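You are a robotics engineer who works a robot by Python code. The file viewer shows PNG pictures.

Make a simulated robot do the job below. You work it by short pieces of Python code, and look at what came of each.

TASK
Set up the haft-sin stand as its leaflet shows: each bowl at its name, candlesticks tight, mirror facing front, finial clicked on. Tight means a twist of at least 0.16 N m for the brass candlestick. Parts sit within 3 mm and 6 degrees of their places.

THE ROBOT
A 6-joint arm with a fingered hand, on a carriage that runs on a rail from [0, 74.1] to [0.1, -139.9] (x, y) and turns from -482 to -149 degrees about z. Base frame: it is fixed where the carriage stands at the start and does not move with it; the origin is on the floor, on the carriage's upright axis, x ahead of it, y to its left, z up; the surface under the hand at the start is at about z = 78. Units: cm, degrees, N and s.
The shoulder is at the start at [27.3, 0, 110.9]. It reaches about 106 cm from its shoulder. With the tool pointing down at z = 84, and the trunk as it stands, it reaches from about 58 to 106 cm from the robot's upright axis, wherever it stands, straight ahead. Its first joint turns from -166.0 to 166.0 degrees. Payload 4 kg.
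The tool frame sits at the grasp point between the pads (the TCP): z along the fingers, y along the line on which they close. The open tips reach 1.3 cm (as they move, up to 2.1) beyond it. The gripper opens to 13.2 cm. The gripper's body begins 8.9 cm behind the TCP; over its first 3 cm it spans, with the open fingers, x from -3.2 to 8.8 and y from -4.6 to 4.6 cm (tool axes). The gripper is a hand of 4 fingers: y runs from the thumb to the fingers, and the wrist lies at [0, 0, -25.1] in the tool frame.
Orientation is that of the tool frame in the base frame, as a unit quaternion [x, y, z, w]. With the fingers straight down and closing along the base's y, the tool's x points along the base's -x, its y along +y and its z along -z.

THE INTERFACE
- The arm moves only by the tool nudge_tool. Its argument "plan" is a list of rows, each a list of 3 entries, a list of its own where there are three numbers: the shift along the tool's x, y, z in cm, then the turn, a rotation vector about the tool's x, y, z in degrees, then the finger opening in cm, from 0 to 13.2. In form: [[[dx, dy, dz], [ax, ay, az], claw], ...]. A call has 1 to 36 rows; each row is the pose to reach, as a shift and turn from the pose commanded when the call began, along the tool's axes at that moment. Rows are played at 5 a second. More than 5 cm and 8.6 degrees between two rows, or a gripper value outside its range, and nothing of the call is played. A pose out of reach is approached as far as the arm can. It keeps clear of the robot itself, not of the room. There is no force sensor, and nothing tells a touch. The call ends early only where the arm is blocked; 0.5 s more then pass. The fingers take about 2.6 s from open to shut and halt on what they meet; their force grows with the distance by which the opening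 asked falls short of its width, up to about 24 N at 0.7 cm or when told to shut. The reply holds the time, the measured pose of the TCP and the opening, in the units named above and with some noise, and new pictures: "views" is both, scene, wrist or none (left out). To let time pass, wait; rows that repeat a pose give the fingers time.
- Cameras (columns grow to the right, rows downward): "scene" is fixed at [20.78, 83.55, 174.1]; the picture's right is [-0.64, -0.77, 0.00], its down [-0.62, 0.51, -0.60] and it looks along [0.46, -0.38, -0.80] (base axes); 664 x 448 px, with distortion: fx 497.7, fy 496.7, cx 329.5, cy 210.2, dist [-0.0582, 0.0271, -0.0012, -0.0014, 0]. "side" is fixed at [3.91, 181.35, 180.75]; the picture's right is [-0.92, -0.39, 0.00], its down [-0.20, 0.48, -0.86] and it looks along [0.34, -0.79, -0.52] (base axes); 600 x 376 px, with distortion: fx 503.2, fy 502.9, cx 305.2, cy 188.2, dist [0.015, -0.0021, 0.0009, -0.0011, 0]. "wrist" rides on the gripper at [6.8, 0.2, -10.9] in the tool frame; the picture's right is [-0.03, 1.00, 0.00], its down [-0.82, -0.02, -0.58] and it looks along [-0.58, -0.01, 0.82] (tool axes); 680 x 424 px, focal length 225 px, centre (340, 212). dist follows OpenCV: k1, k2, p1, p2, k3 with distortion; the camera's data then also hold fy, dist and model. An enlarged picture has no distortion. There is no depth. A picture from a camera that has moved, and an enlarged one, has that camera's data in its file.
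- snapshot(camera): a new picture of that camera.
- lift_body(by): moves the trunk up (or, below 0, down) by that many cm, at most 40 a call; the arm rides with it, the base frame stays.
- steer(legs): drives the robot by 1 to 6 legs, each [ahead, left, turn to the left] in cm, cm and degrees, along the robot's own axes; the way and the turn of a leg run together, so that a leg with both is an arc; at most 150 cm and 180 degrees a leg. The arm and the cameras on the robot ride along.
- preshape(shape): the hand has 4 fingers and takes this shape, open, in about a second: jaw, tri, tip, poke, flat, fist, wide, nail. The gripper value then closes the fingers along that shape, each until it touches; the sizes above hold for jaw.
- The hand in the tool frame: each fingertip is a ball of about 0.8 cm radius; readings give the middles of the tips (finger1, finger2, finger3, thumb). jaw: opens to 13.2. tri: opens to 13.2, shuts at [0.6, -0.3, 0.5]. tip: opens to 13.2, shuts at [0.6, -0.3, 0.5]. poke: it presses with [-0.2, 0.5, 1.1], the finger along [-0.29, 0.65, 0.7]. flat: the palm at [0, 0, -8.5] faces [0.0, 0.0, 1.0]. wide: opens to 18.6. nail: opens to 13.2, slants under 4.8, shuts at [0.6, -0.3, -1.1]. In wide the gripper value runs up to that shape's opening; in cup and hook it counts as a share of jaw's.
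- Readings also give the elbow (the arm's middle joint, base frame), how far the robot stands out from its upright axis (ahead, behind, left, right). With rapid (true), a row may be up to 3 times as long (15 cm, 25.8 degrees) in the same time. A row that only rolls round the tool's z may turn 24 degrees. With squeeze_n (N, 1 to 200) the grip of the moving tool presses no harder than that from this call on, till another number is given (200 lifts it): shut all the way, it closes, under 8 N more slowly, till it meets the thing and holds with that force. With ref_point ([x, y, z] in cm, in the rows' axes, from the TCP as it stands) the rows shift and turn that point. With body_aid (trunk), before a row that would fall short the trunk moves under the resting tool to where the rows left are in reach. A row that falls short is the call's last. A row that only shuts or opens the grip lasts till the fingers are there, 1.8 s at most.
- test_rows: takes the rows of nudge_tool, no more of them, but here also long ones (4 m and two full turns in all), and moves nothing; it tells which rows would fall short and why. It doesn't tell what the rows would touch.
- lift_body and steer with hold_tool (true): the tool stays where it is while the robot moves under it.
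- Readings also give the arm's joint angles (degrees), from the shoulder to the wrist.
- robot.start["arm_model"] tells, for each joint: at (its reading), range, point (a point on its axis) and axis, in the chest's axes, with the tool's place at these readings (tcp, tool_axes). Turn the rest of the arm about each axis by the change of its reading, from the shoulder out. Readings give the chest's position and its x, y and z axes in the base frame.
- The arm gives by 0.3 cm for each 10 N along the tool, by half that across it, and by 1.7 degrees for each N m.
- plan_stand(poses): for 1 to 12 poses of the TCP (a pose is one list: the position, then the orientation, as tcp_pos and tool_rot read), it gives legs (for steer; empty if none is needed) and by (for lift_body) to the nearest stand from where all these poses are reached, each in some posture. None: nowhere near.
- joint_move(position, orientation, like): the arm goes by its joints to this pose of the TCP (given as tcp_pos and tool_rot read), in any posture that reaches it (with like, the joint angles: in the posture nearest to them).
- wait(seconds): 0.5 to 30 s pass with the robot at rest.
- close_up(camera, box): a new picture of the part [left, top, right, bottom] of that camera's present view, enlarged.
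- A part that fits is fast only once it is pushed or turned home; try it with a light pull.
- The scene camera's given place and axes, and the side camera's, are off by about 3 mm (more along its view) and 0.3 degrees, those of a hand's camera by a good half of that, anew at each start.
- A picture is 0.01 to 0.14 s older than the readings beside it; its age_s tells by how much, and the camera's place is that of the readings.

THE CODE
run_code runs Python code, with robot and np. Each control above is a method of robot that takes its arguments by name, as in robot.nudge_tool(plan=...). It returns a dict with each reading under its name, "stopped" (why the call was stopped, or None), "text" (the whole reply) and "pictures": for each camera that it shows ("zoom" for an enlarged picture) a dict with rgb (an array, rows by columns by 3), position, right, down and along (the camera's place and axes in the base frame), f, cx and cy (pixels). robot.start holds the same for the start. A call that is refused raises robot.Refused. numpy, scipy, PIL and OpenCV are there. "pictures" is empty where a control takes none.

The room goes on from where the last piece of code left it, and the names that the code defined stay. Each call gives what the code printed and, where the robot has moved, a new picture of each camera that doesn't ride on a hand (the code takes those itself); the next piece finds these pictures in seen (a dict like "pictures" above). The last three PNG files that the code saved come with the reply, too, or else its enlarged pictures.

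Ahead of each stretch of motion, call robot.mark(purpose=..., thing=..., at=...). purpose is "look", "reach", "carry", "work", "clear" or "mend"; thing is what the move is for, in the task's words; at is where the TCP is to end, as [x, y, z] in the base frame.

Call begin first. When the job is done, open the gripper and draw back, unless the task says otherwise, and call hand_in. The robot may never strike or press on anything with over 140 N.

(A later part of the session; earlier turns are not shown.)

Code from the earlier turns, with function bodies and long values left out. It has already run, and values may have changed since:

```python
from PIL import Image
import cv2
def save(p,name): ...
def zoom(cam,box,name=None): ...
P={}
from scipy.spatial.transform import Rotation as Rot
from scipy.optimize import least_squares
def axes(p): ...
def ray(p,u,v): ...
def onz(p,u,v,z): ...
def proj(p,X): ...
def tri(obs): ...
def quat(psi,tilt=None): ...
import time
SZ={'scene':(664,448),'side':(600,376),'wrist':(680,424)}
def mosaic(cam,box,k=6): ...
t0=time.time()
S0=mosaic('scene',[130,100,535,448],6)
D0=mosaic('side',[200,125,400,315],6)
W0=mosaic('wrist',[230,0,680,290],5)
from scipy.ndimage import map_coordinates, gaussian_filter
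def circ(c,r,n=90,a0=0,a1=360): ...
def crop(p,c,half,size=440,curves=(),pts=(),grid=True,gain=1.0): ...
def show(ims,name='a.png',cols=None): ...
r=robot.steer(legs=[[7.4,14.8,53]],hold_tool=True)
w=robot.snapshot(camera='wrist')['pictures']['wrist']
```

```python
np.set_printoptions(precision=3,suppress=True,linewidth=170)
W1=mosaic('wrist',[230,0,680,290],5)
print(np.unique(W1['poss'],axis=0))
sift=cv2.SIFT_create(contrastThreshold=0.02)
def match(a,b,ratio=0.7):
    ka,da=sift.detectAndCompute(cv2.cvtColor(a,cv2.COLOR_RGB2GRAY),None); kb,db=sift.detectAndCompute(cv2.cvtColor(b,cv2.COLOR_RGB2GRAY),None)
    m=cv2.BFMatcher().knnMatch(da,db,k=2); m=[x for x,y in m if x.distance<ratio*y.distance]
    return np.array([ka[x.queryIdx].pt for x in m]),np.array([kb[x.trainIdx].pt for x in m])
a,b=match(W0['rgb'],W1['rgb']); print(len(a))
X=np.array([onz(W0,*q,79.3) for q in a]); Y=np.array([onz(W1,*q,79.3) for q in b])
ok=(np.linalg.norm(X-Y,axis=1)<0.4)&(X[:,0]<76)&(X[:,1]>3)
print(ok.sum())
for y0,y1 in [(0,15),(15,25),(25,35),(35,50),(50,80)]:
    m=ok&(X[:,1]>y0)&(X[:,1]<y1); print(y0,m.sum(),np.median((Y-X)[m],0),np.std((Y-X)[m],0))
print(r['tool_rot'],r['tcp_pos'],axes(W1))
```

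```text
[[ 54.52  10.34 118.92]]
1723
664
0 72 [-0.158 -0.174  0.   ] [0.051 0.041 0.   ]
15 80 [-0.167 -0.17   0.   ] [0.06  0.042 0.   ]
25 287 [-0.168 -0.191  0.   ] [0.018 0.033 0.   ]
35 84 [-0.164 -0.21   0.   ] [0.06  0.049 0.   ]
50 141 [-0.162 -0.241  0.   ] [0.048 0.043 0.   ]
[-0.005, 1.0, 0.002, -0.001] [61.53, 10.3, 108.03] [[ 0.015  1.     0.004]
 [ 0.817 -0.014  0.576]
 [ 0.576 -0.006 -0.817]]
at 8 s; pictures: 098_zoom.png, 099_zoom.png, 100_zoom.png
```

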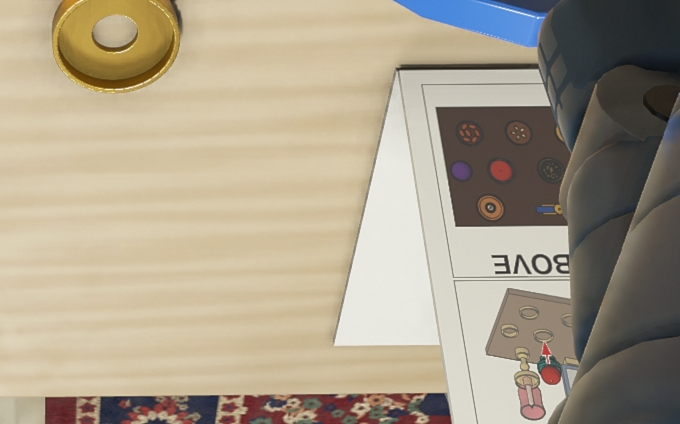

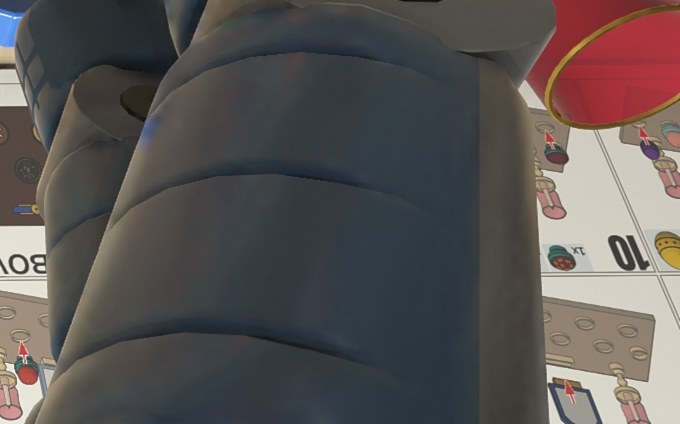

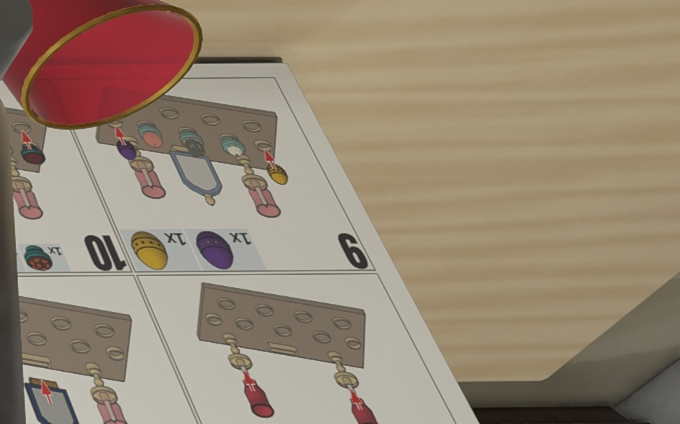

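```python
R0=Rot.from_quat([0,1,0,0])
def Rpsi(psi): return Rot.from_euler('z',psi,degrees=True)*R0
def yawtilt(R):
    M=R.as_matrix(); psi=np.degrees(np.arctan2(-M[0,1]-M[1,0],M[1,1]-M[0,0])); return psi,np.degrees(M[:2,2])
class St: pass
st=St(); st.p=np.array([61.55,10.25,108.02]); st.R=Rot.from_quat(r['tool_rot']); st.psi=0.57; st.g=13.2; st.last=r; LOG=[]
def blank(name='z.png'): Image.fromarray(np.zeros((8,8,3),np.uint8)).save(name)
def report(r,tag=''):
    p=np.array(r['tcp_pos']); ps,ti=yawtilt(Rot.from_quat(r['tool_rot'])); pc,tc=yawtilt(st.R)
    print(tag,'t',r['clock'],'tcp',p,'err',p-st.p,'dpsi %.2f'%(((ps-pc)+180)%360-180),'tilt',ti.round(2),'gap',r['finger_gap'],'j7',r['joint angles'][-1],'STOP:'+str(r['stopped']) if r['stopped'] else '')
def play(poses,tag='',**kw):
    """poses: list of (pos,psi,g) absolute"""
    for i in range(0,len(poses),36):
        ch=poses[i:i+36]; Ri=st.R.inv()
        rows=[[[float(x) for x in Ri.apply(np.array(p)-st.p)],[float(x) for x in (Ri*Rpsi(ps)).as_rotvec(degrees=True)],float(g)] for p,ps,g in ch]
        r=robot.nudge_tool(plan=rows,**kw); st.last=r
        st.p=np.array(ch[-1][0],float); st.psi=ch[-1][1]; st.R=Rpsi(st.psi); st.g=ch[-1][2]
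        LOG.append((tag,st.p.copy(),st.psi,st.g,{k:v for k,v in r.items() if k not in('pictures',)}))
        report(r,tag)
        if r['stopped']: print(r['text']); raise RuntimeError('stopped')
    return r
def mkpath(wps,v=4.6,w=8.2,acc=1.3,rad=3.0,vend=None,gv=1.0):
    """wps: (x,y,z,psi,g[,vmax]) ; None keeps the last value. corners rounded"""
    Q=[np.r_[st.p,st.psi,st.g]]; V=[]
    for q in wps:
        Q.append(np.array([Q[-1][i] if q[i] is None else q[i] for i in range(5)],float)); V.append(q[5] if len(q)>5 else v)
    pts=[Q[0]]; vs=[V[0]]
    def add(a,b,vv,c=None,v2=None):
        for t in np.linspace(0,1,61)[1:]:
            pts.append(a+(b-a)*t if c is None else (1-t)**2*a+2*t*(1-t)*c+t*t*b); vs.append(vv if v2 is None else vv+(v2-vv)*t)
    cur=Q[0]
    for i in range(1,len(Q)):
        if i<len(Q)-1:
            rr=rad[i-1] if np.ndim(rad) else rad
            l0=np.linalg.norm((Q[i]-Q[i-1])[:3])+1e-9; l1=np.linalg.norm((Q[i+1]-Q[i])[:3])+1e-9
            a=Q[i]+(Q[i-1]-Q[i])*min(0.5,rr/l0); b=Q[i]+(Q[i+1]-Q[i])*min(0.5,rr/l1)
            add(cur,a,V[i-1]); add(a,b,V[i-1],Q[i],V[i]); cur=b
        else: add(cur,Q[i],V[i-1])
    pts=np.array(pts); vs=np.array(vs); d=np.diff(pts,axis=0)
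    dl=np.linalg.norm(d[:,:3],axis=1)
    ds=np.maximum.reduce([dl,np.abs(d[:,3])/w*v,np.abs(d[:,4])/gv*v,np.full(len(d),1e-6)])
    lim=np.minimum(v,vs[1:]*ds/np.maximum(dl,1e-9)); lim=np.r_[0.25,lim]; lim[-1]=min(lim[-1],vend or 0.2)
    for i in range(1,len(lim)): lim[i]=min(lim[i],np.sqrt(lim[i-1]**2+2*acc*ds[i-1]))
    for i in range(len(lim)-2,-1,-1): lim[i]=min(lim[i],np.sqrt(lim[i+1]**2+2*acc*ds[i]))
    t=np.r_[0,np.cumsum(2*ds/(lim[1:]+lim[:-1]))]; n=int(np.ceil(t[-1]-1e-6)); tt=np.arange(1,n+1)*t[-1]/n
    out=np.stack([np.interp(tt,t,pts[:,k]) for k in range(5)],1)
    return [(o[:3],o[3],o[4]) for o in out]
def go(wps,tag='',opts={},**kw): 
    p=mkpath(wps,**kw); return play(p,tag,**opts)
pp=mkpath([(73.0,9.2,97,-70,7.5),(73.0,9.2,91.5,-80,6.0)])
print(len(pp)); print(np.array([np.r_[a,b,c] for a,b,c in pp]).round(1))
r=play(pp,'above stick A')
print(r['fingertips'],r['joint angles'])
w=robot.snapshot(camera='wrist')['pictures']['wrist']; save(w,'a.png')
```

```text
14
[[ 61.8  10.2 107.8  -0.9  13.1]
 [ 62.4  10.2 107.2  -4.4  12.8]
 [ 63.3  10.1 106.4 -10.   12.3]
 [ 64.5  10.  105.2 -17.4  11.8]
 [ 65.7   9.9 104.  -25.1  11.1]
 [ 67.    9.8 102.8 -32.8  10.5]
 [ 68.2   9.6 101.6 -40.6   9.9]
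 [ 69.5   9.5 100.4 -48.3   9.3]
 [ 70.7   9.4  99.2 -56.    8.6]
 [ 71.9   9.3  97.8 -63.7   8. ]
 [ 72.8   9.2  95.9 -71.1   7.2]
 [ 73.    9.2  93.6 -76.1   6.6]
 [ 73.    9.2  92.1 -78.9   6.2]
 [ 73.    9.2  91.5 -80.    6. ]]
above stick A t 11.3 tcp [73.16  9.28 91.33] err [ 0.16  0.08 -0.17] dpsi 0.14 tilt [-0.09  0.07] gap 5.66 j7 -36.6 
[[1.82, 3.71, 0.52], [-1.8, 3.69, 0.58], [-1.79, -3.75, 0.55], [1.79, -3.61, 0.5]] [79.9, 44.7, 0.0, 86.5, 0.0, 48.9, -36.6]
at 11 s; pictures: scene, side, a.png
```

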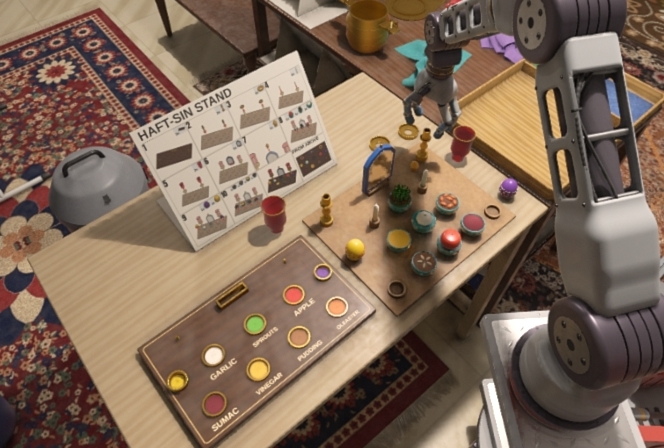

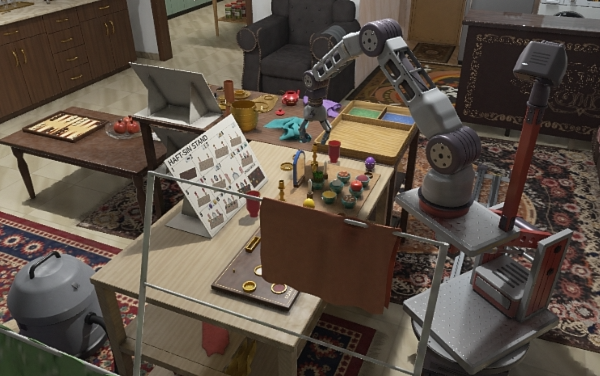

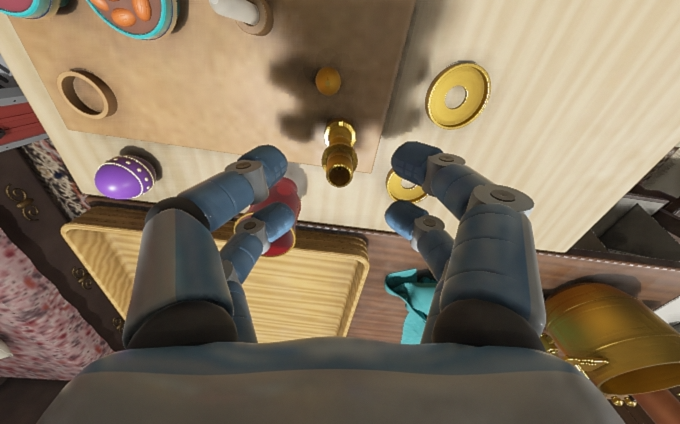

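```python
W2=mosaic('wrist',[0,0,560,270],4); W2['st']=(st.p.copy(),st.psi,st.last)
S2=mosaic('scene',[375,50,490,175],6); D2=mosaic('side',[280,75,380,190],6)
show([crop(S2,[73,9.2,95],(300,360),720),crop(D2,[73,9.2,95],(220,330),720)],'a.png')
show([crop(W2,[73,9.2,87],(420,300),900)],'b.png')
print(W2['position'],axes(W2))
```

```text
[ 72.11  16.   102.33] [[ 0.989  0.151 -0.001]
 [ 0.124 -0.808  0.576]
 [ 0.087 -0.569 -0.818]]
at 11 s; pictures: a.png, b.png
```

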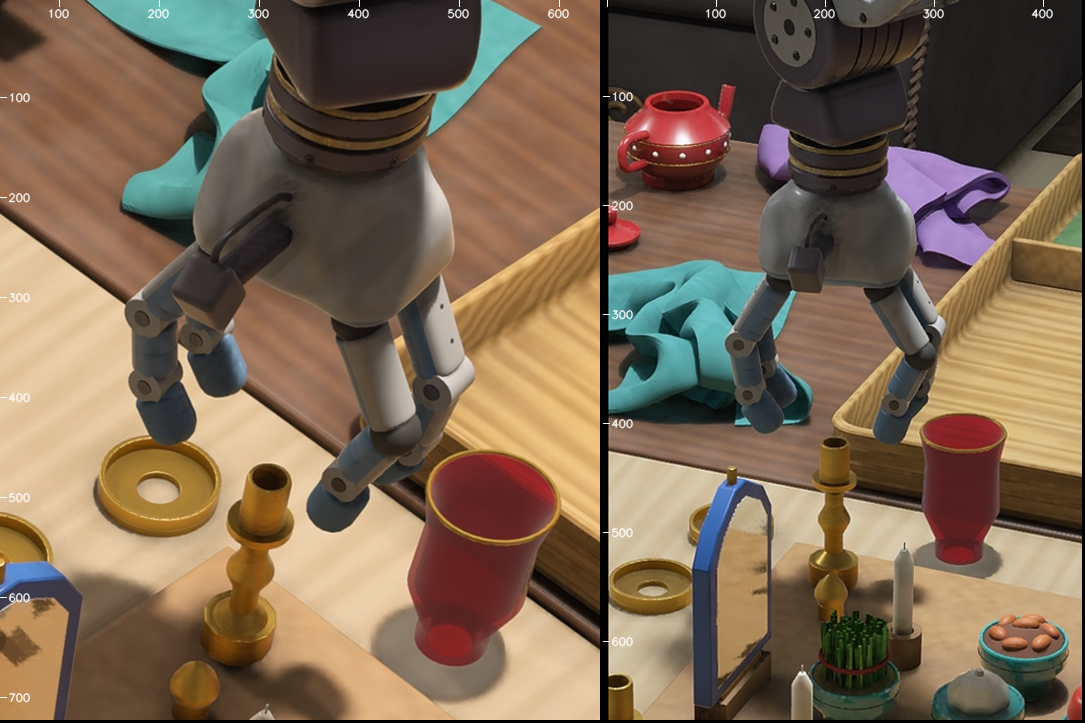

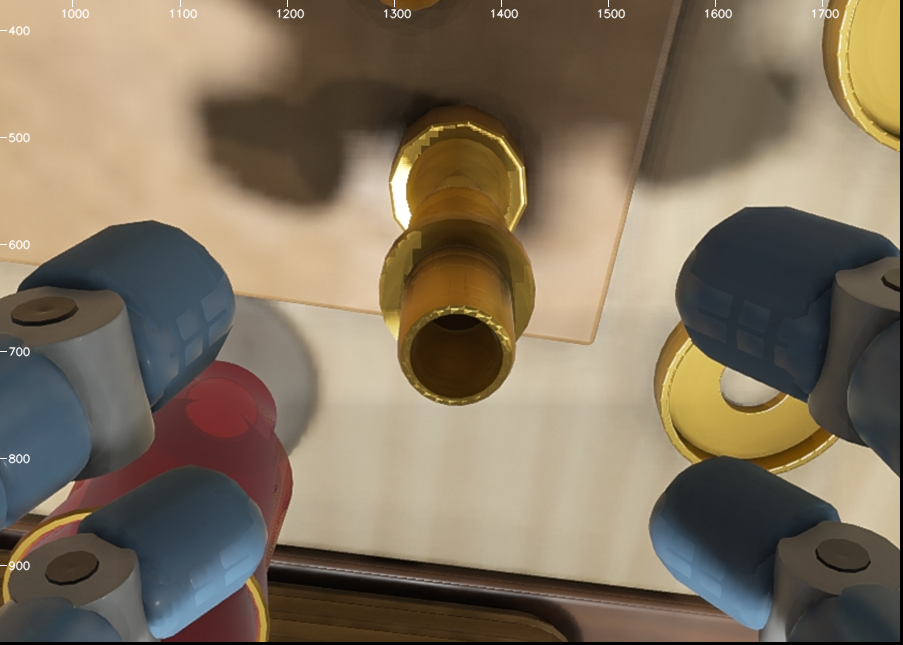

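```python
from scipy.signal import fftconvolve
def sample(p,X,blur=0):
    uv=proj(p,X).astype(np.float32)
    return cv2.remap(p['rgb'],uv[...,0],uv[...,1],cv2.INTER_CUBIC,borderMode=cv2.BORDER_CONSTANT)
def ortho(p,c,half,n=300):
    t=np.linspace(-half,half,n); A,B=np.meshgrid(t,t)
    X=np.stack([c[0]-B,c[1]-A,np.full_like(A,c[2])],-1)   # picture up = +x, left = +y
    return sample(p,X)
def feat(im,kind):
    im=im.astype(np.float32); R,G,B=im[...,0],im[...,1],im[...,2]; S=R+G+B+30
    if kind=='rgb': return np.log(im+12)
    if kind=='lum': return np.log(S)[...,None]
    if kind=='blue': return (4*B/S)[...,None]
    if kind=='green': return (4*G/S)[...,None]
    if kind=='teal': return (2*(G+B-2*R)/S)[...,None]
    if kind=='gold': return (2*(R+G-2*B)/S)[...,None]
def cfit(p,c,r,kind='rgb',sign=0,search=0.5,win=0.08,fixr=False,ridge=0,arcs=None,sig=0.03):
    """circle in the plane z=c[2]; sign>0: feature rises outward; ridge: width of a bright line"""
    c=np.array(c,float); ang=np.arange(0,360,3.)
    if arcs is not None: ang=np.array([a for a in ang if any((a-a0)%360<=(a1-a0) for a0,a1 in arcs)])
    U=np.stack([np.cos(np.radians(ang)),np.sin(np.radians(ang)),0*ang],1)
    def resp(cc,rs):
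        F=feat(sample(p,cc+U[:,None,:]*rs[None,:,None]),kind); dr=rs[1]-rs[0]
        if ridge: return -gaussian_filter(F,(0,ridge/2/dr,0),order=(0,2,0)).sum(-1)*(sign or 1)
        g=gaussian_filter(F,(0,sig/dr,0),order=(0,1,0))
        return np.linalg.norm(g,axis=-1) if sign==0 else sign*g.sum(-1)
    if search>0:
        rs=np.arange(max(0.02,r-search*1.5-0.2),r+search*1.5+0.2,0.01); G=resp(c,rs); G=np.sign(G)*np.sqrt(np.abs(G))
        best=(-1e9,)
        for dx in np.arange(-search,search+1e-6,0.03):
            for dy in np.arange(-search,search+1e-6,0.03):
                pr=U[:,0]*dx+U[:,1]*dy; rr=pr+np.sqrt(np.maximum(r*r-(dx*dx+dy*dy-pr*pr),0))
                s=G[np.arange(len(U)),np.clip(np.round((rr-rs[0])/0.01).astype(int),0,len(rs)-1)].mean()
                if s>best[0]: best=(s,dx,dy)
        c=c+[best[1],best[2],0]
    r0=r
    for it in range(3):
        rs=np.arange(max(0.01,r-win-0.25),r+win+0.25,0.005); G=resp(c,rs); G[:,np.abs(rs-r)>win]=-1e9
        k=G.argmax(1); wt=np.maximum(G.max(1),0); wt=np.minimum(wt/(np.median(wt)+1e-9),1); E=(c+U*rs[k][:,None])[:,:2]
        f=lambda q:(np.linalg.norm(E-q[:2],axis=1)-(r0 if fixr else q[2]))*wt
        s=least_squares(f,[c[0],c[1],r],loss='cauchy',f_scale=0.015); c[:2]=s.x[:2]; r=r0 if fixr else s.x[2]
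    return c,r,float(np.median(np.abs(s.fun)))
def ov(p,c,r,half=None,n=180,label='',extra=()):
    half=half or r*1.5; im=ortho(p,c,half,n).copy(); s=(n-1)/(2*half)
    for rr in [r]+list(extra):
        for a in np.radians(np.arange(0,360,10)): cv2.circle(im,(int(((n-1)/2+rr*s*np.cos(a))*16),int(((n-1)/2+rr*s*np.sin(a))*16)),11,(0,255,0),-1,cv2.LINE_AA,4)
    cv2.putText(im,label,(2,11),0,0.38,(255,255,255),1,cv2.LINE_AA); return im
V=dict(S0=S0,D0=D0,W0=W0,W1=W1,W2=W2)
FE=dict(
 stickA=([73.0,9.2,88.3],0.71,dict(kind='lum',sign=1),'S0 D0 W0 W1 W2'),
 stickB=([72.8,41.6,88.3],0.71,dict(kind='lum',sign=1),'S0 D0'),
 ring1=([82.1,4.7,78.2],1.0,dict(kind='blue',sign=-1),'S0 W0 W1'),
 ring2=([83.6,14.1,78.2],1.0,dict(kind='blue',sign=-1),'D0 W0 W1 W2'),
 shadeA=([67.2,1.7,87.2],2.65,dict(kind='green',ridge=0.2),'S0 D0 W0 W1'),
 shadeB=([79.3,51.2,87.2],2.65,dict(kind='green',ridge=0.2),'S0 D0'),
 vinegar=([57.3,33.3,82.1],2.35,dict(kind='gold',sign=-1),'S0 D0 W0 W1'),
 oleaster=([57.4,17.3,82.1],2.5,dict(kind='teal',ridge=0.2),'S0 D0 W0 W1'),
)
OB={}; ims=[]
for n,(c,rr,kw,vs) in FE.items():
    for vn in vs.split():
        cc,r_,e=cfit(V[vn],c,rr,search=1.0 if vn=='D0' else 0.5,**kw); OB[n,vn]=(cc,r_); print(n,vn,cc,round(r_,3),round(e,3)); ims.append(ov(V[vn],cc,r_,n=150,label=n+' '+vn))
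show(ims,'a.png',7)
```

```text
stickA S0 [73.291  9.096 88.3  ] 0.696 0.005
stickA D0 [73.229  9.481 88.3  ] 0.708 0.018
stickA W0 [73.024  9.181 88.3  ] 0.718 0.005
stickA W1 [72.881  9.026 88.3  ] 0.719 0.005
stickA W2 [73.101  9.187 88.3  ] 0.745 0.004
stickB S0 [73.143 41.206 88.3  ] 0.716 0.005
stickB D0 [72.794 41.694 88.3  ] 0.619 0.03
ring1 S0 [82.169  4.917 78.2  ] 0.901 0.016
ring1 W0 [81.855  4.763 78.2  ] 0.936 0.019
ring1 W1 [81.708  4.587 78.2  ] 0.933 0.02
ring2 D0 [83.373 14.475 78.2  ] 0.976 0.015
ring2 W0 [83.284 14.134 78.2  ] 0.94 0.025
ring2 W1 [83.124 13.956 78.2  ] 0.942 0.025
ring2 W2 [83.561 14.253 78.2  ] 0.96 0.015
shadeA S0 [67.288  1.713 87.2  ] 2.67 0.009
shadeA D0 [68.151  0.498 87.2  ] 2.678 0.019
shadeA W0 [67.015  1.423 87.2  ] 2.646 0.006
shadeA W1 [66.874  1.258 87.2  ] 2.648 0.005
shadeB S0 [79.271 51.156 87.2  ] 2.661 0.005
shadeB D0 [80.263 50.405 87.2  ] 2.682 0.006
vinegar S0 [57.478 33.21  82.1  ] 2.473 0.003
vinegar D0 [58.22  32.164 82.1  ] 2.398 0.029
vinegar W0 [57.371 33.26  82.1  ] 2.461 0.004
vinegar W1 [57.214 33.084 82.1  ] 2.458 0.005
oleaster S0 [57.526 17.222 82.1  ] 2.551 0.024
oleaster D0 [58.29  16.032 82.1  ] 2.545 0.009
oleaster W0 [57.328 17.229 82.1  ] 2.547 0.005
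oleaster W1 [57.173 17.07  82.1  ] 2.546 0.01
at 11 s; pictures: a.png
```

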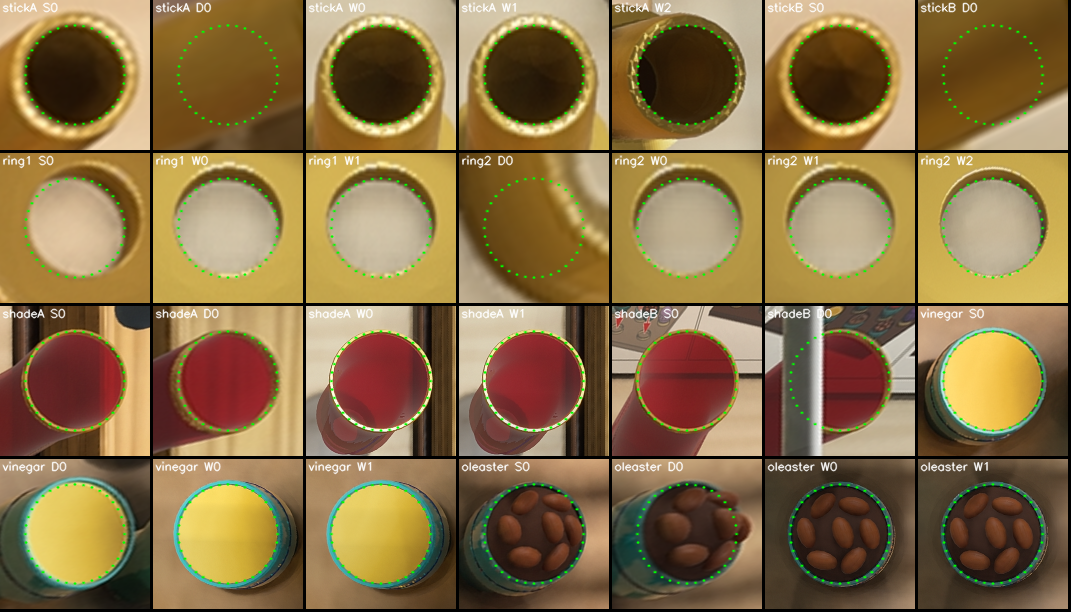

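```python
ims=[]
def addob(n,vn,c,rr,search=0.5,**kw):
    cc,r_,e=cfit(V[vn],c,rr,search=search,**kw); OB[n,vn]=(cc,r_); print(n,vn,cc,round(r_,3),round(e,3)); ims.append(ov(V[vn],cc,r_,n=130,label=n+' '+vn))
dD=np.array([0.9,-1.2,0])
addob('stickA','D0',[74.1,8.0,88.3],0.71,kind='lum',sign=1)
addob('stickB','D0',[74.1,40.5,88.3],0.71,kind='lum',sign=1)
for k in list(OB):
    if k[0].startswith('ring') or k==('vinegar','D0'): del OB[k]
addob('vinegar','D0',[58.3,32.1,82.1],2.47,kind='gold',sign=-1)
for vn in 'S0 W0 W1'.split(): addob('ring1',vn,[81.8,4.75,79.0],2.55,kind='lum',ridge=0.12)
for vn in 'S0 W0 W1 W2'.split(): addob('ring2',vn,[83.3,14.2,79.0],2.55,kind='lum',ridge=0.12)
addob('ring2','D0',np.array([83.4,14.2,79.0])+dD,2.55,kind='lum',ridge=0.12)
for vn in 'S0 W0 W1 W2 D0'.split(): addob('woodA',vn,np.array([49.4,9.4,79.7])+dD*(vn=='D0'),1.8,kind='lum',ridge=0.3,search=0.8)
for vn in 'S0 D0'.split(): addob('pudding',vn,np.array([49.5,33.9,82.1])+dD*(vn=='D0'),2.55,kind='teal',ridge=0.2,search=0.8)
for vn in 'S0 D0'.split(): addob('sumac',vn,np.array([49.7,17.9,82.1])+dD*(vn=='D0'),2.55,kind='teal',ridge=0.2,search=0.8)
for vn in 'S0 W0 W1'.split(): addob('Rpurple',vn,[62.2,51.0,80.8],1.8,kind='gold',ridge=0.3)
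for vn in 'S0 W0 W1'.split(): addob('Rapple',vn,[62.1,59.0,80.3],2.1,kind='gold',ridge=0.3)
for vn in 'S0 D0'.split(): addob('Ryellow',vn,np.array([61.7,87.0,80.8])+dD*(vn=='D0'),1.8,kind='gold',ridge=0.3,search=0.8)
for vn in 'S0 D0'.split(): addob('Rsumac',vn,np.array([53.7,82.4,80.3])+dD*(vn=='D0'),2.1,kind='gold',ridge=0.3,search=1.2)
show(ims,'a.png',8)
```

```text
stickA D0 [74.588  7.538 88.3  ] 0.679 0.018
stickB D0 [73.812 40.907 88.3  ] 0.722 0.018
vinegar D0 [58.279 32.006 82.1  ] 2.489 0.007
ring1 S0 [82.237  4.827 79.   ] 2.584 0.005
ring1 W0 [81.314  4.912 79.   ] 2.576 0.011
ring1 W1 [81.696  4.597 79.   ] 2.65 0.006
ring2 S0 [83.58  14.224 79.   ] 2.59 0.005
ring2 W0 [83.273 14.091 79.   ] 2.651 0.009
ring2 W1 [83.113 13.918 79.   ] 2.65 0.009
ring2 W2 [83.551 14.245 79.   ] 2.658 0.008
ring2 D0 [84.595 12.833 79.   ] 2.666 0.015
woodA S0 [49.808  9.069 79.7  ] 1.765 0.006
woodA W0 [49.499  9.273 79.7  ] 1.762 0.002
woodA W1 [49.336  9.103 79.7  ] 1.763 0.002
woodA W2 [49.66   9.363 79.7  ] 1.762 0.005
woodA D0 [50.574  7.607 79.7  ] 1.759 0.013
pudding S0 [49.62  33.248 82.1  ] 2.588 0.009
pudding D0 [50.392 32.12  82.1  ] 2.588 0.014
sumac S0 [49.734 17.201 82.1  ] 2.548 0.011
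sumac D0 [50.488 15.909 82.1  ] 2.544 0.015
Rpurple S0 [61.894 51.378 80.8  ] 1.727 0.017
Rpurple W0 [62.377 51.123 80.8  ] 1.771 0.008
Rpurple W1 [62.21  50.899 80.8  ] 1.768 0.008
Rapple S0 [61.893 59.145 80.3  ] 2.045 0.014
Rapple W0 [62.152 58.435 80.3  ] 2.052 0.008
Rapple W1 [62.021 58.61  80.3  ] 2.064 0.025
Ryellow S0 [61.169 86.867 80.8  ] 1.746 0.021
Ryellow D0 [62.136 86.398 80.8  ] 1.759 0.021
Rsumac S0 [53.407 83.747 80.3  ] 2.037 0.008
Rsumac D0 [55.464 80.004 80.3  ] 2.125 0.031
at 11 s; pictures: a.png
```

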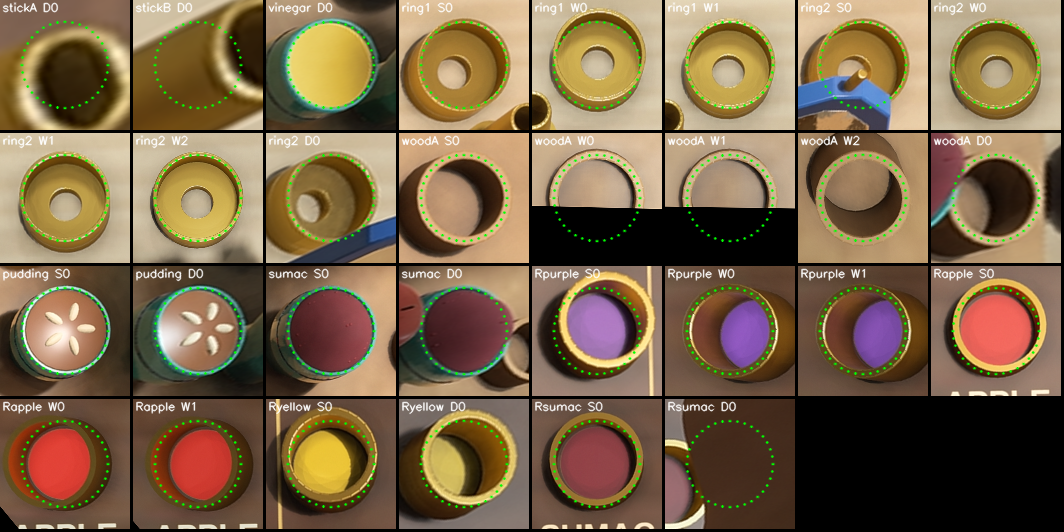

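```python
ims=[]
addob('stickA','D0',[74.5,7.3,88.3],0.71,kind='lum',sign=1,search=0.3)
addob('stickB','D0',[74.2,39.9,88.3],0.71,kind='lum',sign=1,search=0.4)
addob('ring1','W0',[81.85,4.75,79.0],2.65,kind='lum',ridge=0.12,search=0.1)
addob('Rsumac','D0',[54.3,83.2,80.3],2.04,kind='lum',ridge=0.3,search=0.6)
addob('Rsumac','S0',[53.4,83.7,80.3],2.04,kind='lum',ridge=0.3,search=0.2)
for k in list(OB):
    if k[0] in('Rpurple','Rapple','Ryellow'): del OB[k]
show(ims,'b.png',8)
def tie(pa,pb,c,half,search=1.5,res=0.02,off=(0,0,0)):
    c=np.array(c,float); n=int(2*half/res)+1; m=int(2*(half+search)/res)+1
    def g(p,cc,h,n):
        a=np.log(ortho(p,cc,h,n).astype(np.float32).sum(-1)+30); return gaussian_filter(a,2.5)-gaussian_filter(a,12)
    A=g(pa,c,(n-1)*res/2,n); B=g(pb,c+off,(m-1)*res/2,m)
    C=cv2.matchTemplate(B,A,cv2.TM_CCOEFF_NORMED); i,j=np.unravel_index(C.argmax(),C.shape)
    def sub(v): return 0.5*(v[0]-v[2])/(v[0]-2*v[1]+v[2])
    try: di,dj=sub(C[i-1:i+2,j]),sub(C[i,j-1:j+2])
    except Exception: di=dj=0
    return c+off+np.array([-(i+di-(m-n)/2)*res,-(j+dj-(m-n)/2)*res,0]),C.max()
im=ortho(S0,[61.5,69,79.6],24,960); Image.fromarray(im[200:760]).save('a.png')
```

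```text
stickA D0 [74.299  7.337 88.3  ] 0.659 0.021
stickB D0 [74.123 39.742 88.3  ] 0.682 0.019
ring1 W0 [81.843  4.773 79.   ] 2.65 0.008
Rsumac D0 [54.427 83.031 80.3  ] 2.08 0.002
Rsumac S0 [53.637 83.783 80.3  ] 2.063 0.002
at 11 s; pictures: b.png, a.png
```

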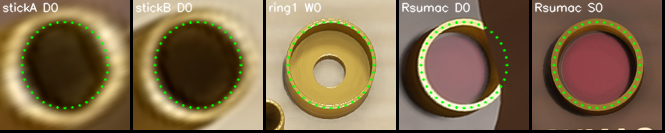

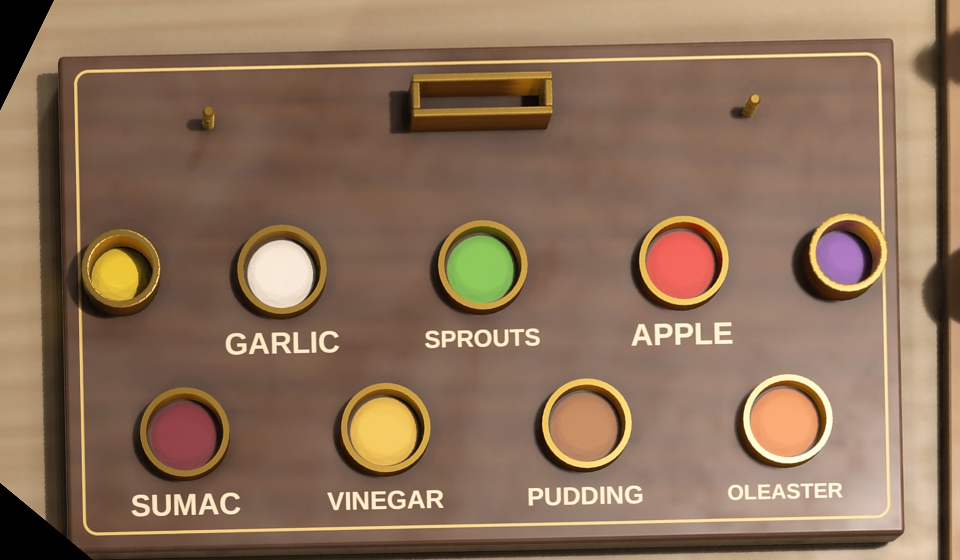

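```python
def addtie(n,va,vbs,c,half,**kw):
    OB[n,va]=(np.array(c,float),None)
    for vb in vbs.split():
        cc,q=tie(V[va],V[vb],c,half,off=np.array([0.8,-0.7,0])*(vb=='D0'),**kw); print(n,vb,cc-c,round(q,2))
        if q>0.6: OB[n,vb]=(cc,None)
addtie('bRB','S0','W0 W1',[72.4,49.4,79.6],0.7,search=0.7)
addtie('bLB','S0','D0',[71.6,88.9,79.6],0.7,search=0.6)
addtie('bLF','S0','D0',[49.1,88.5,79.6],0.7,search=0.6)
addtie('bAP','S0','W0 W1',[58.8,57.8,79.6],1.0,search=0.7)
addtie('bSU','S0','D0',[50.3,85.6,79.6],0.9,search=0.6)
addtie('bOL','S0','W0 W1',[50.9,52.3,79.6],0.9,search=0.7)
# as-given wrist mount
def tcpR(r): return np.array(r['tcp_pos']),Rot.from_quat(r['tool_rot'])
M_t=np.array([6.8,0.2,-10.9])
ms=[Rot.from_quat(q).inv()*Rot.from_matrix(axes(w).T) for q,w in [([0,1,0,0],W0),([-0.005,1.0,0.002,-0.001],W1),(st.last['tool_rot'],W2)]]
M_R=Rot.concatenate(ms).mean(); print([ (M_R.inv()*m).as_rotvec(degrees=True) for m in ms])
for q,p,w in [([0,1,0,0],[61.51,10.13,108.01],W0),([-0.005,1.0,0.002,-0.001],[61.53,10.3,108.03],W1),(st.last['tool_rot'],st.last['tcp_pos'],W2)]: print(Rot.from_quat(q).inv().apply(w['position']-np.array(p)))
print(M_R.as_matrix().T)
```

```text
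bRB W0 [0.058 0.231 0.   ] 0.99
bRB W1 [-0.129  0.005  0.   ] 0.99
bLB D0 [ 0.975 -0.864  0.   ] 0.98
bLF D0 [ 0.773 -0.845  0.   ] 0.85
bAP W0 [0.022 0.433 0.   ] 0.99
bAP W1 [-0.141  0.185  0.   ] 0.99
bSU D0 [ 0.778 -0.861  0.   ] 0.98
bOL W0 [-0.085  0.452  0.   ] 0.56
bOL W1 [-0.232  0.232  0.   ] 0.91
[array([-0.014,  0.03 ,  0.007]), array([-0.031, -0.035, -0.026]), array([0.045, 0.005, 0.019])]
[  6.89   0.23 -10.87]
[  7.031   0.154 -10.876]
[  6.817   0.135 -10.99 ]
[[-0.025  1.    -0.001]
 [-0.816 -0.021 -0.578]
 [-0.577 -0.014  0.816]]
at 11 s; pictures: none, as the robot has not moved
```

```python
ZG={'stickA':'stick','stickB':'stick','ring1':'ring','ring2':'ring','shadeA':'shade','shadeB':'shade','pudding':'bowl','sumac':'bowl','oleaster':'bowl'}
def zg(n): return 'board' if n[0]=='b' and n[1].isupper() else ZG.get(n,n)
def adj(p,d,mount=None):
    q=dict(p); A=axes(p).T; pos=np.array(p['position'],float)
    if mount is not None:
        Rt=A@M_R.as_matrix().T; pos=pos+Rt@mount[:3]; A=Rt@Rot.from_rotvec(mount[3:],degrees=True).as_matrix()@M_R.as_matrix()
    A=Rot.from_rotvec(d[3:],degrees=True).as_matrix()@A
    q.update(position=pos+d[:3],right=A[:,0],down=A[:,1],along=A[:,2]); return q
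def BA(verbose=True,extra=None):
    names=sorted({n for n,v in OB}); groups=sorted({zg(n) for n in names}); views=sorted({v for n,v in OB})
    obs=[(n,v,proj(V[v],c),None if r_ is None else r_/np.linalg.norm(c-V[v]['position'])) for (n,v),(c,r_) in OB.items()]
    x0=np.r_[np.zeros(6*len(views)+6),np.concatenate([[c[:2] for (m,v),(c,_) in OB.items() if m==n][0] for n in names]),[[c[2] for (m,v),(c,_) in OB.items() if zg(m)==g][0] for g in groups]]
    nv=6*len(views)+6
    def unpack(x):
        mount=x[nv-6:nv]; C={v:adj(V[v],x[6*i:6*i+6],mount if v[0]=='W' else None) for i,v in enumerate(views)}
        Z=dict(zip(groups,x[nv+2*len(names):])); X={n:np.r_[x[nv+2*i:nv+2*i+2],Z[zg(n)]] for i,n in enumerate(names)}
        return mount,C,Z,X
    def res(x,det=False):
        mount,C,Z,X=unpack(x); o=[]; rr={}; dd=[]
        for n,v,uv,a in obs:
            D=np.linalg.norm(X[n]-C[v]['position']); e=(proj(C[v],X[n])-uv)*((X[n]-C[v]['position'])@C[v]['along'])/C[v]['f']; s={'S':0.02,'D':0.04,'W':0.02}[v[0]]
            o+=list(e/s); dd.append((n,v,e))
        for i,v in enumerate(views):
            s=[.07]*3+[.05]*3 if v[0]=='W' else [.3]*3+[.3]*3
            o+=list(x[6*i:6*i+6]/s)
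        o+=list(mount/np.array([.15]*3+[.17]*3))
        if extra: o+=list(extra(mount,C,Z,X))
        return dd if det else np.array(o)
    s=least_squares(res,x0,loss='soft_l1',f_scale=2.0); mount,C,Z,X=unpack(s.x); cov=np.linalg.inv(s.jac.T@s.jac); sd=np.sqrt(np.diag(cov))
    if verbose:
        for i,v in enumerate(views): print(v,s.x[6*i:6*i+6],sd[6*i:6*i+6].round(2))
        print('mount',mount,sd[nv-6:nv].round(2)); print({k:round(v,2) for k,v in Z.items()},sd[-len(groups):].round(2))
        print({n:X[n][:2].round(2).tolist() for n in X})
        print([(n,v,e.round(2).tolist()) for n,v,e in res(s.x,True) if np.abs(e).max()>0.05],'cost',s.cost)
    return mount,C,Z,X,{v:s.x[6*i:6*i+6] for i,v in enumerate(views)}
mount,C,Z,XX,DV=BA()
```

```text
D0 [ 0.034  0.115 -0.136  0.139  0.1   -0.136] [0.24 0.26 0.23 0.06 0.08 0.08]
S0 [ 0.025 -0.239  0.189  0.171 -0.05  -0.15 ] [0.15 0.19 0.17 0.08 0.07 0.08]
W0 [-0.06  -0.043  0.009 -0.044  0.013  0.017] [0.06 0.06 0.04 0.04 0.04 0.03]
W1 [ 0.072  0.066 -0.005  0.039 -0.019  0.016] [0.06 0.06 0.04 0.04 0.04 0.03]
W2 [-0.012 -0.013 -0.007 -0.012  0.005 -0.021] [0.07 0.07 0.05 0.05 0.05 0.04]
mount [-0.1    0.018  0.012  0.132 -0.225 -0.155] [0.07 0.07 0.14 0.08 0.07 0.09]
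{'Rsumac': np.float64(80.32), 'board': np.float64(79.76), 'bowl': np.float64(82.03), 'ring': np.float64(78.96), 'shade': np.float64(86.76), 'stick': np.float64(88.49), 'vinegar': np.float64(82.09), 'woodA': np.float64(79.79)} [0.17 0.16 0.16 0.17 0.16 0.16 0.15 0.16]
{'Rsumac': [53.81, 83.74], 'bAP': [58.83, 57.75], 'bLB': [71.77, 88.82], 'bLF': [49.24, 88.47], 'bOL': [50.91, 52.27], 'bRB': [72.42, 49.32], 'bSU': [50.43, 85.57], 'oleaster': [57.49, 17.11], 'pudding': [49.64, 33.14], 'ring1': [82.16, 4.68], 'ring2': [83.55, 14.05], 'shadeA': [67.41, 1.19], 'shadeB': [79.68, 50.8], 'stickA': [73.1, 9.12], 'stickB': [73.08, 41.13], 'sumac': [49.69, 17.1], 'vinegar': [57.48, 33.1], 'woodA': [49.7, 9.11]}
[] cost 9.034196900067343
at 11 s; pictures: none, as the robot has not moved
```

```python
def fix(p,cam=None):
    cam=cam or p.get('cam')
    if cam=='scene': return adj(p,DV['S0'])
    if cam=='side': return adj(p,DV['D0'])
    return adj(p,np.zeros(6),mount)
cS2,cD2,cW2=fix(S2),fix(D2),C['W2']
# true tool pose from the wrist camera
def toolpose(wc):
    A=axes(wc).T; Rm=Rot.from_rotvec(mount[3:],degrees=True)*M_R; Rt=Rot.from_matrix(A)*Rm.inv(); return np.array(wc['position'])-Rt.apply(M_t+mount[:3]),Rt
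tp,tR=toolpose(cW2); print('tool',tp,yawtilt(tR))
w=dict(cW2); w.update(f=225.2,cx=340,cy=212)
for n,o in dict(pip1=[(cS2,186,319),(w,504,198)],dip1=[(cS2,187,390),(w,446,160)],dipT=[(cS2,380,489),(w,245,166)]).items():
    X,e=tri(o); print(n,tR.inv().apply(X-tp),e)
def sph(p,c,r,n=60):
    d=np.array(c)-p['position']; d/=np.linalg.norm(d); a=np.cross(d,[0,0,1.]); a/=np.linalg.norm(a); b=np.cross(d,a); t=np.linspace(0,2*np.pi,n)[:,None]
    return c+r*(a*np.cos(t)+b*np.sin(t))
tips=tp+tR.apply(np.array(st.last['fingertips']))
show([crop(cW2,tp+[0,0,-0.5],(420,220),840,curves=[sph(cW2,t,0.8) for t in tips]),crop(cS2,tp+[0,0,-0.5],(150,100),420,curves=[sph(cS2,t,0.8,24) for t in tips]),crop(cD2,tp+[0,0,-0.5],(90,60),420,curves=[sph(cD2,t,0.8,24) for t in tips])][:1],'a.png')
show([crop(cS2,tp+[0,0,-0.5],(150,100),480,curves=[sph(cS2,t,0.8,24) for t in tips]),crop(cD2,tp+[0,0,-0.5],(90,60),480,curves=[sph(cD2,t,0.8,24) for t in tips])],'b.png')
def stickc(xy,z0,n=40): return [circ([*xy,z0+h],r,n) for h,r in [(0,1.58),(1.4,1.58),(7.3,1.4),(9.7,0.92)]]
show([crop(C['D0'],[73.1,9.12,83.6],(45,85),600,curves=stickc(XX['stickA'][:2],78.79)),crop(C['S0'],[73.1,41.1,83.6],(60,115),600,curves=stickc(XX['stickB'][:2],78.79)),crop(cW2,[73.1,9.12,85],(100,180),600,curves=stickc(XX['stickA'][:2],78.79))],'c.png')
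```

```text
tool [73.078  9.278 91.409] (np.float64(-79.89456668833783), array([-0.085,  0.109]))
pip1 [ 2.816  5.3   -4.809] [0.019 0.019]
dip1 [ 2.552  4.918 -1.119] [0.034 0.034]
dipT [ 2.519 -4.245 -1.282] [0.007 0.007]
at 11 s; pictures: a.png, b.png, c.png
```

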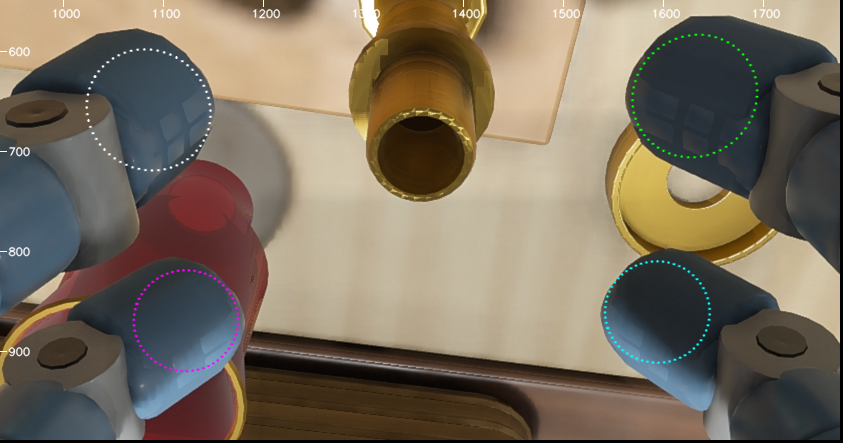

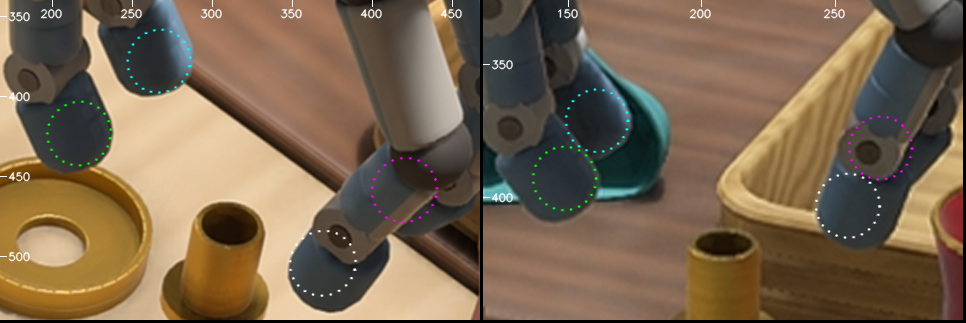

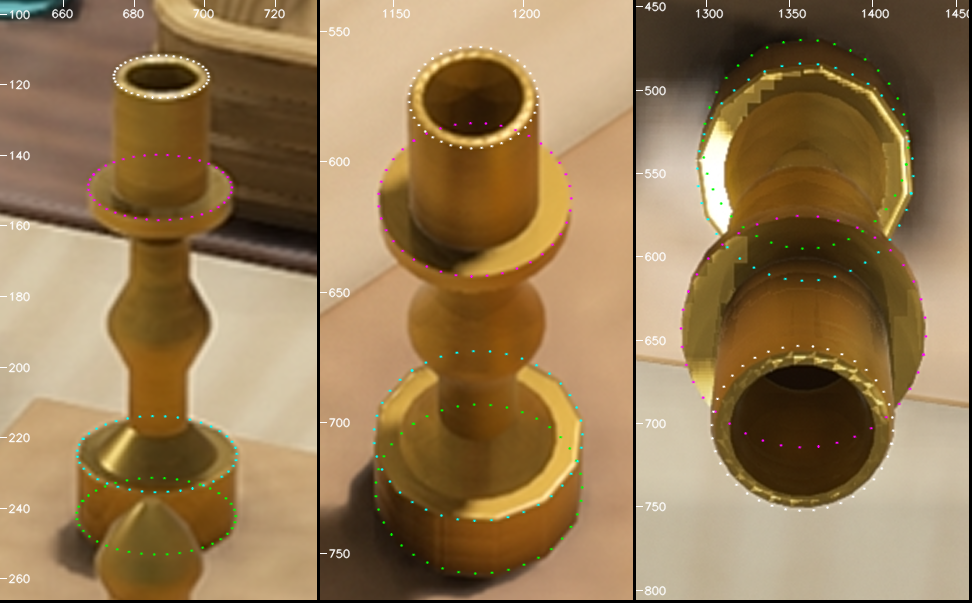

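```python
st.p=np.array([73.09,9.28,91.38]); st.psi=-79.9; st.R=Rpsi(st.psi)
robot.mark(purpose='reach',thing='first brass candlestick',at=[73.10,9.12,80.43])
r=go([(73.10,9.12,85.5,-86,3.9),(73.10,9.12,80.43,-86,3.9,2.0)],'down')
def grip(n,g=0.0,tag='grip',rows=1):
    r=play([(st.p,st.psi,g)]*rows,tag,squeeze_n=n); print(np.array(r['fingertips']).round(2).tolist()); return r
print(r['fingertips'])
r=grip(12)
def wz(box=(255,95,425,215),name=None):
    p=robot.close_up(camera='wrist',box=list(box))['pictures']['zoom']; p['cam']='wrist'; p=fix(p)
    if name: save(p,name)
    return p
def cz(cam,X,k=6):
    W,H=SZ[cam]; ref=S0 if cam=='scene' else D0
    c=(np.array(X)-ref['position'])@axes(ref).T; x,y=c[0]/c[2],c[1]/c[2]; r2=x*x+y*y
    if cam=='scene': s=1-0.0582*r2+0.0271*r2*r2; u,v=329.5+497.7*x*s,210.2+496.7*y*s
    else: s=1+0.015*r2; u,v=305.2+503.2*x*s,188.2+502.9*y*s
    x0=float(np.clip(u-W/k/2,0,W-W/k)); y0=float(np.clip(v-H/k/2,0,H-H/k))
    p=robot.close_up(camera=cam,box=[x0,y0,x0+W/k,y0+H/k])['pictures']['zoom']; p['cam']=cam; return fix(p)
w=wz((240,130,440,290),'a.png'); s=cz('scene',st.p+[0,0,3]); d=cz('side',st.p+[0,0,3])
show([crop(s,st.p+[0,0,3],(200,200),480),crop(d,st.p+[0,0,3],(130,130),480)],'b.png')
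```

```text
down t 13.1 tcp [73.03  9.1  80.34] err [-0.07 -0.02 -0.09] dpsi -0.03 tilt [-0.08  0.08] gap 3.85 j7 -30.6 
[[1.8, 2.68, 0.51], [-1.77, 2.7, 0.51], [-1.78, -2.65, 0.44], [1.82, -2.71, 0.51]]
grip t 14.9 tcp [72.94  9.17 80.61] err [-0.16  0.05  0.18] dpsi -0.03 tilt [-0.08  0.08] gap 0.33 j7 -30.6 
[[1.85, 0.88, 0.65], [-1.73, 0.9, 0.73], [-1.77, -1.01, 0.6], [1.87, -1.41, 0.68]]
at 15 s; pictures: scene, side, a.png, b.png
```

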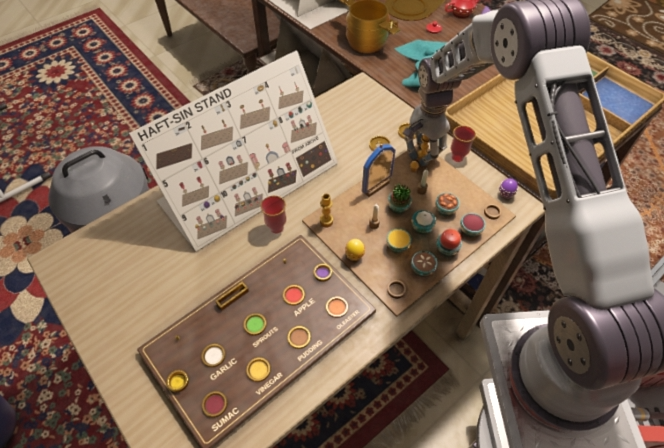

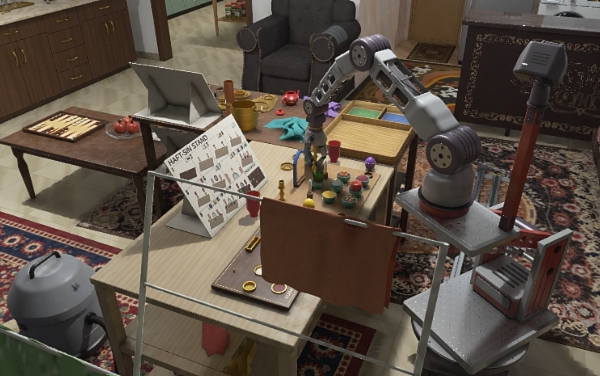

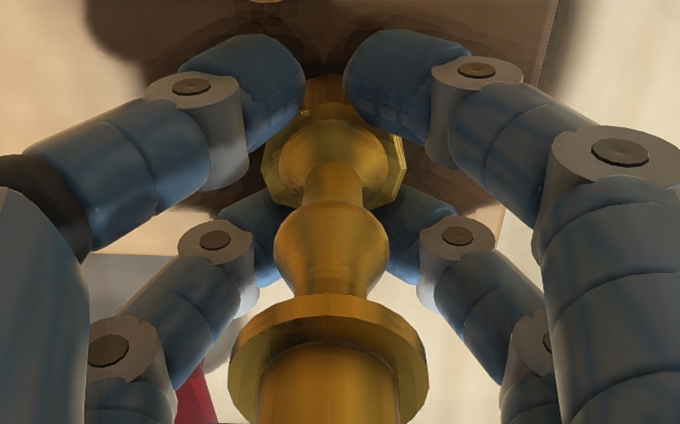

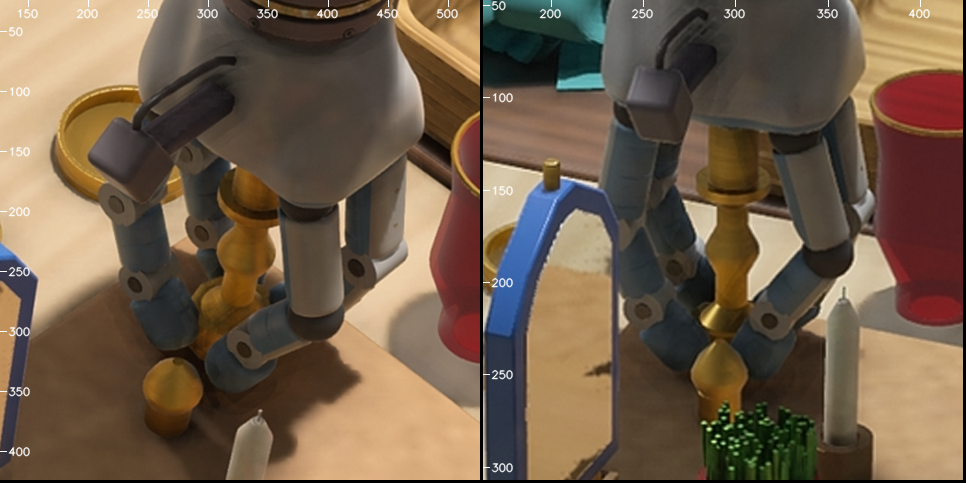

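```python
print(onz(C['S0'],*proj(S0,onz(P['s5'],112,172,81.0)),81.0), onz(C['S0'],*proj(S0,onz(P['s7'],245,66,81.0)),81.0))
robot.mark(purpose='carry',thing='first brass candlestick',at=[69.85,55.5,81.5])
r=go([(73.1,9.12,82.0,-86,0,0.9),(73.1,9.12,91,-84,0),(72.5,12,100.5,-55,0),(70.5,42,100.5,45,0),(69.85,55.5,97,82,0),(69.85,55.5,92.5,94,0)],'carry',rad=[0.5,3,6,6,3])
print(r['fingertips'],r['joint angles'])
w=robot.snapshot(camera='wrist')['pictures']['wrist']; save(w,'a.png')
```

```text
[69.922 55.528 81.   ] [69.456 82.495 81.   ]
carry t 20.9 tcp [69.93 55.63 92.55] err [0.08 0.13 0.05] dpsi -0.03 tilt [ 0. -0.] gap 0.17 j7 -165.7 
[[1.83, 0.62, 0.55], [-1.85, 0.44, 0.38], [-1.78, -0.71, 0.55], [2.02, -0.77, 0.34]] [34.9, 36.2, 0.0, 101.3, 0.2, 42.5, -165.7]
at 21 s; pictures: scene, side, a.png
```

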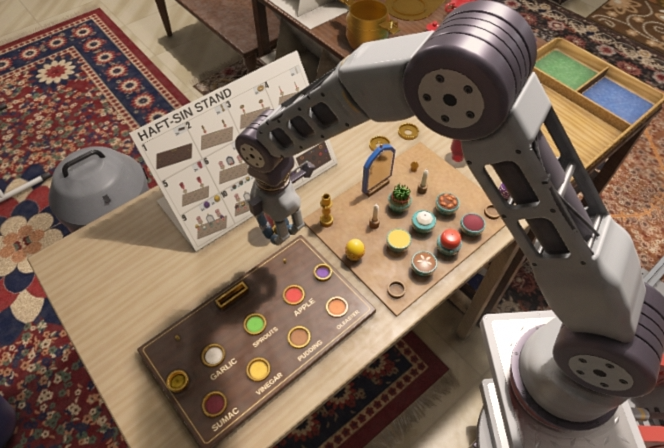

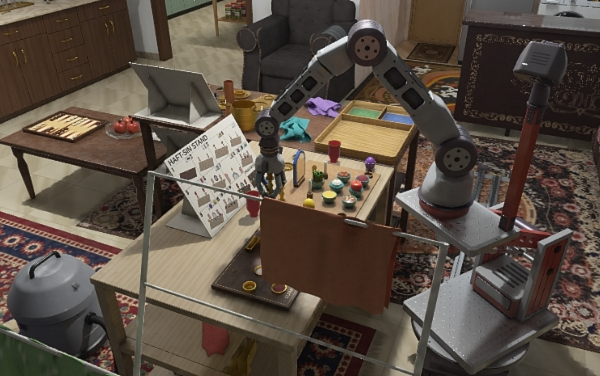

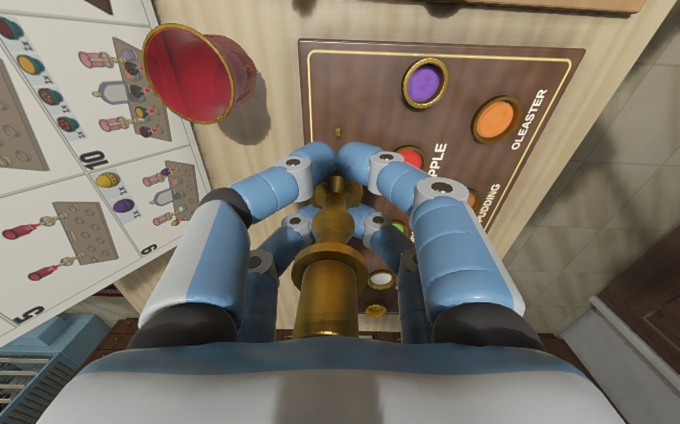

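```python
W3=mosaic('wrist',[130,0,600,350],4); W3['st']=(st.p.copy(),st.psi,st.last)
s=cz('scene',st.p+[0,0,1]); d=cz('side',st.p+[0,0,3])
show([crop(W3,(840,900),(450,480),800,gain=1.3)],'a.png')
show([crop(s,st.p+[0,0,1],(170,170),520,gain=1.3),crop(d,st.p+[0,0,3],(130,130),520,gain=1.3)],'b.png')
```

```text
at 21 s; pictures: a.png, b.png
```

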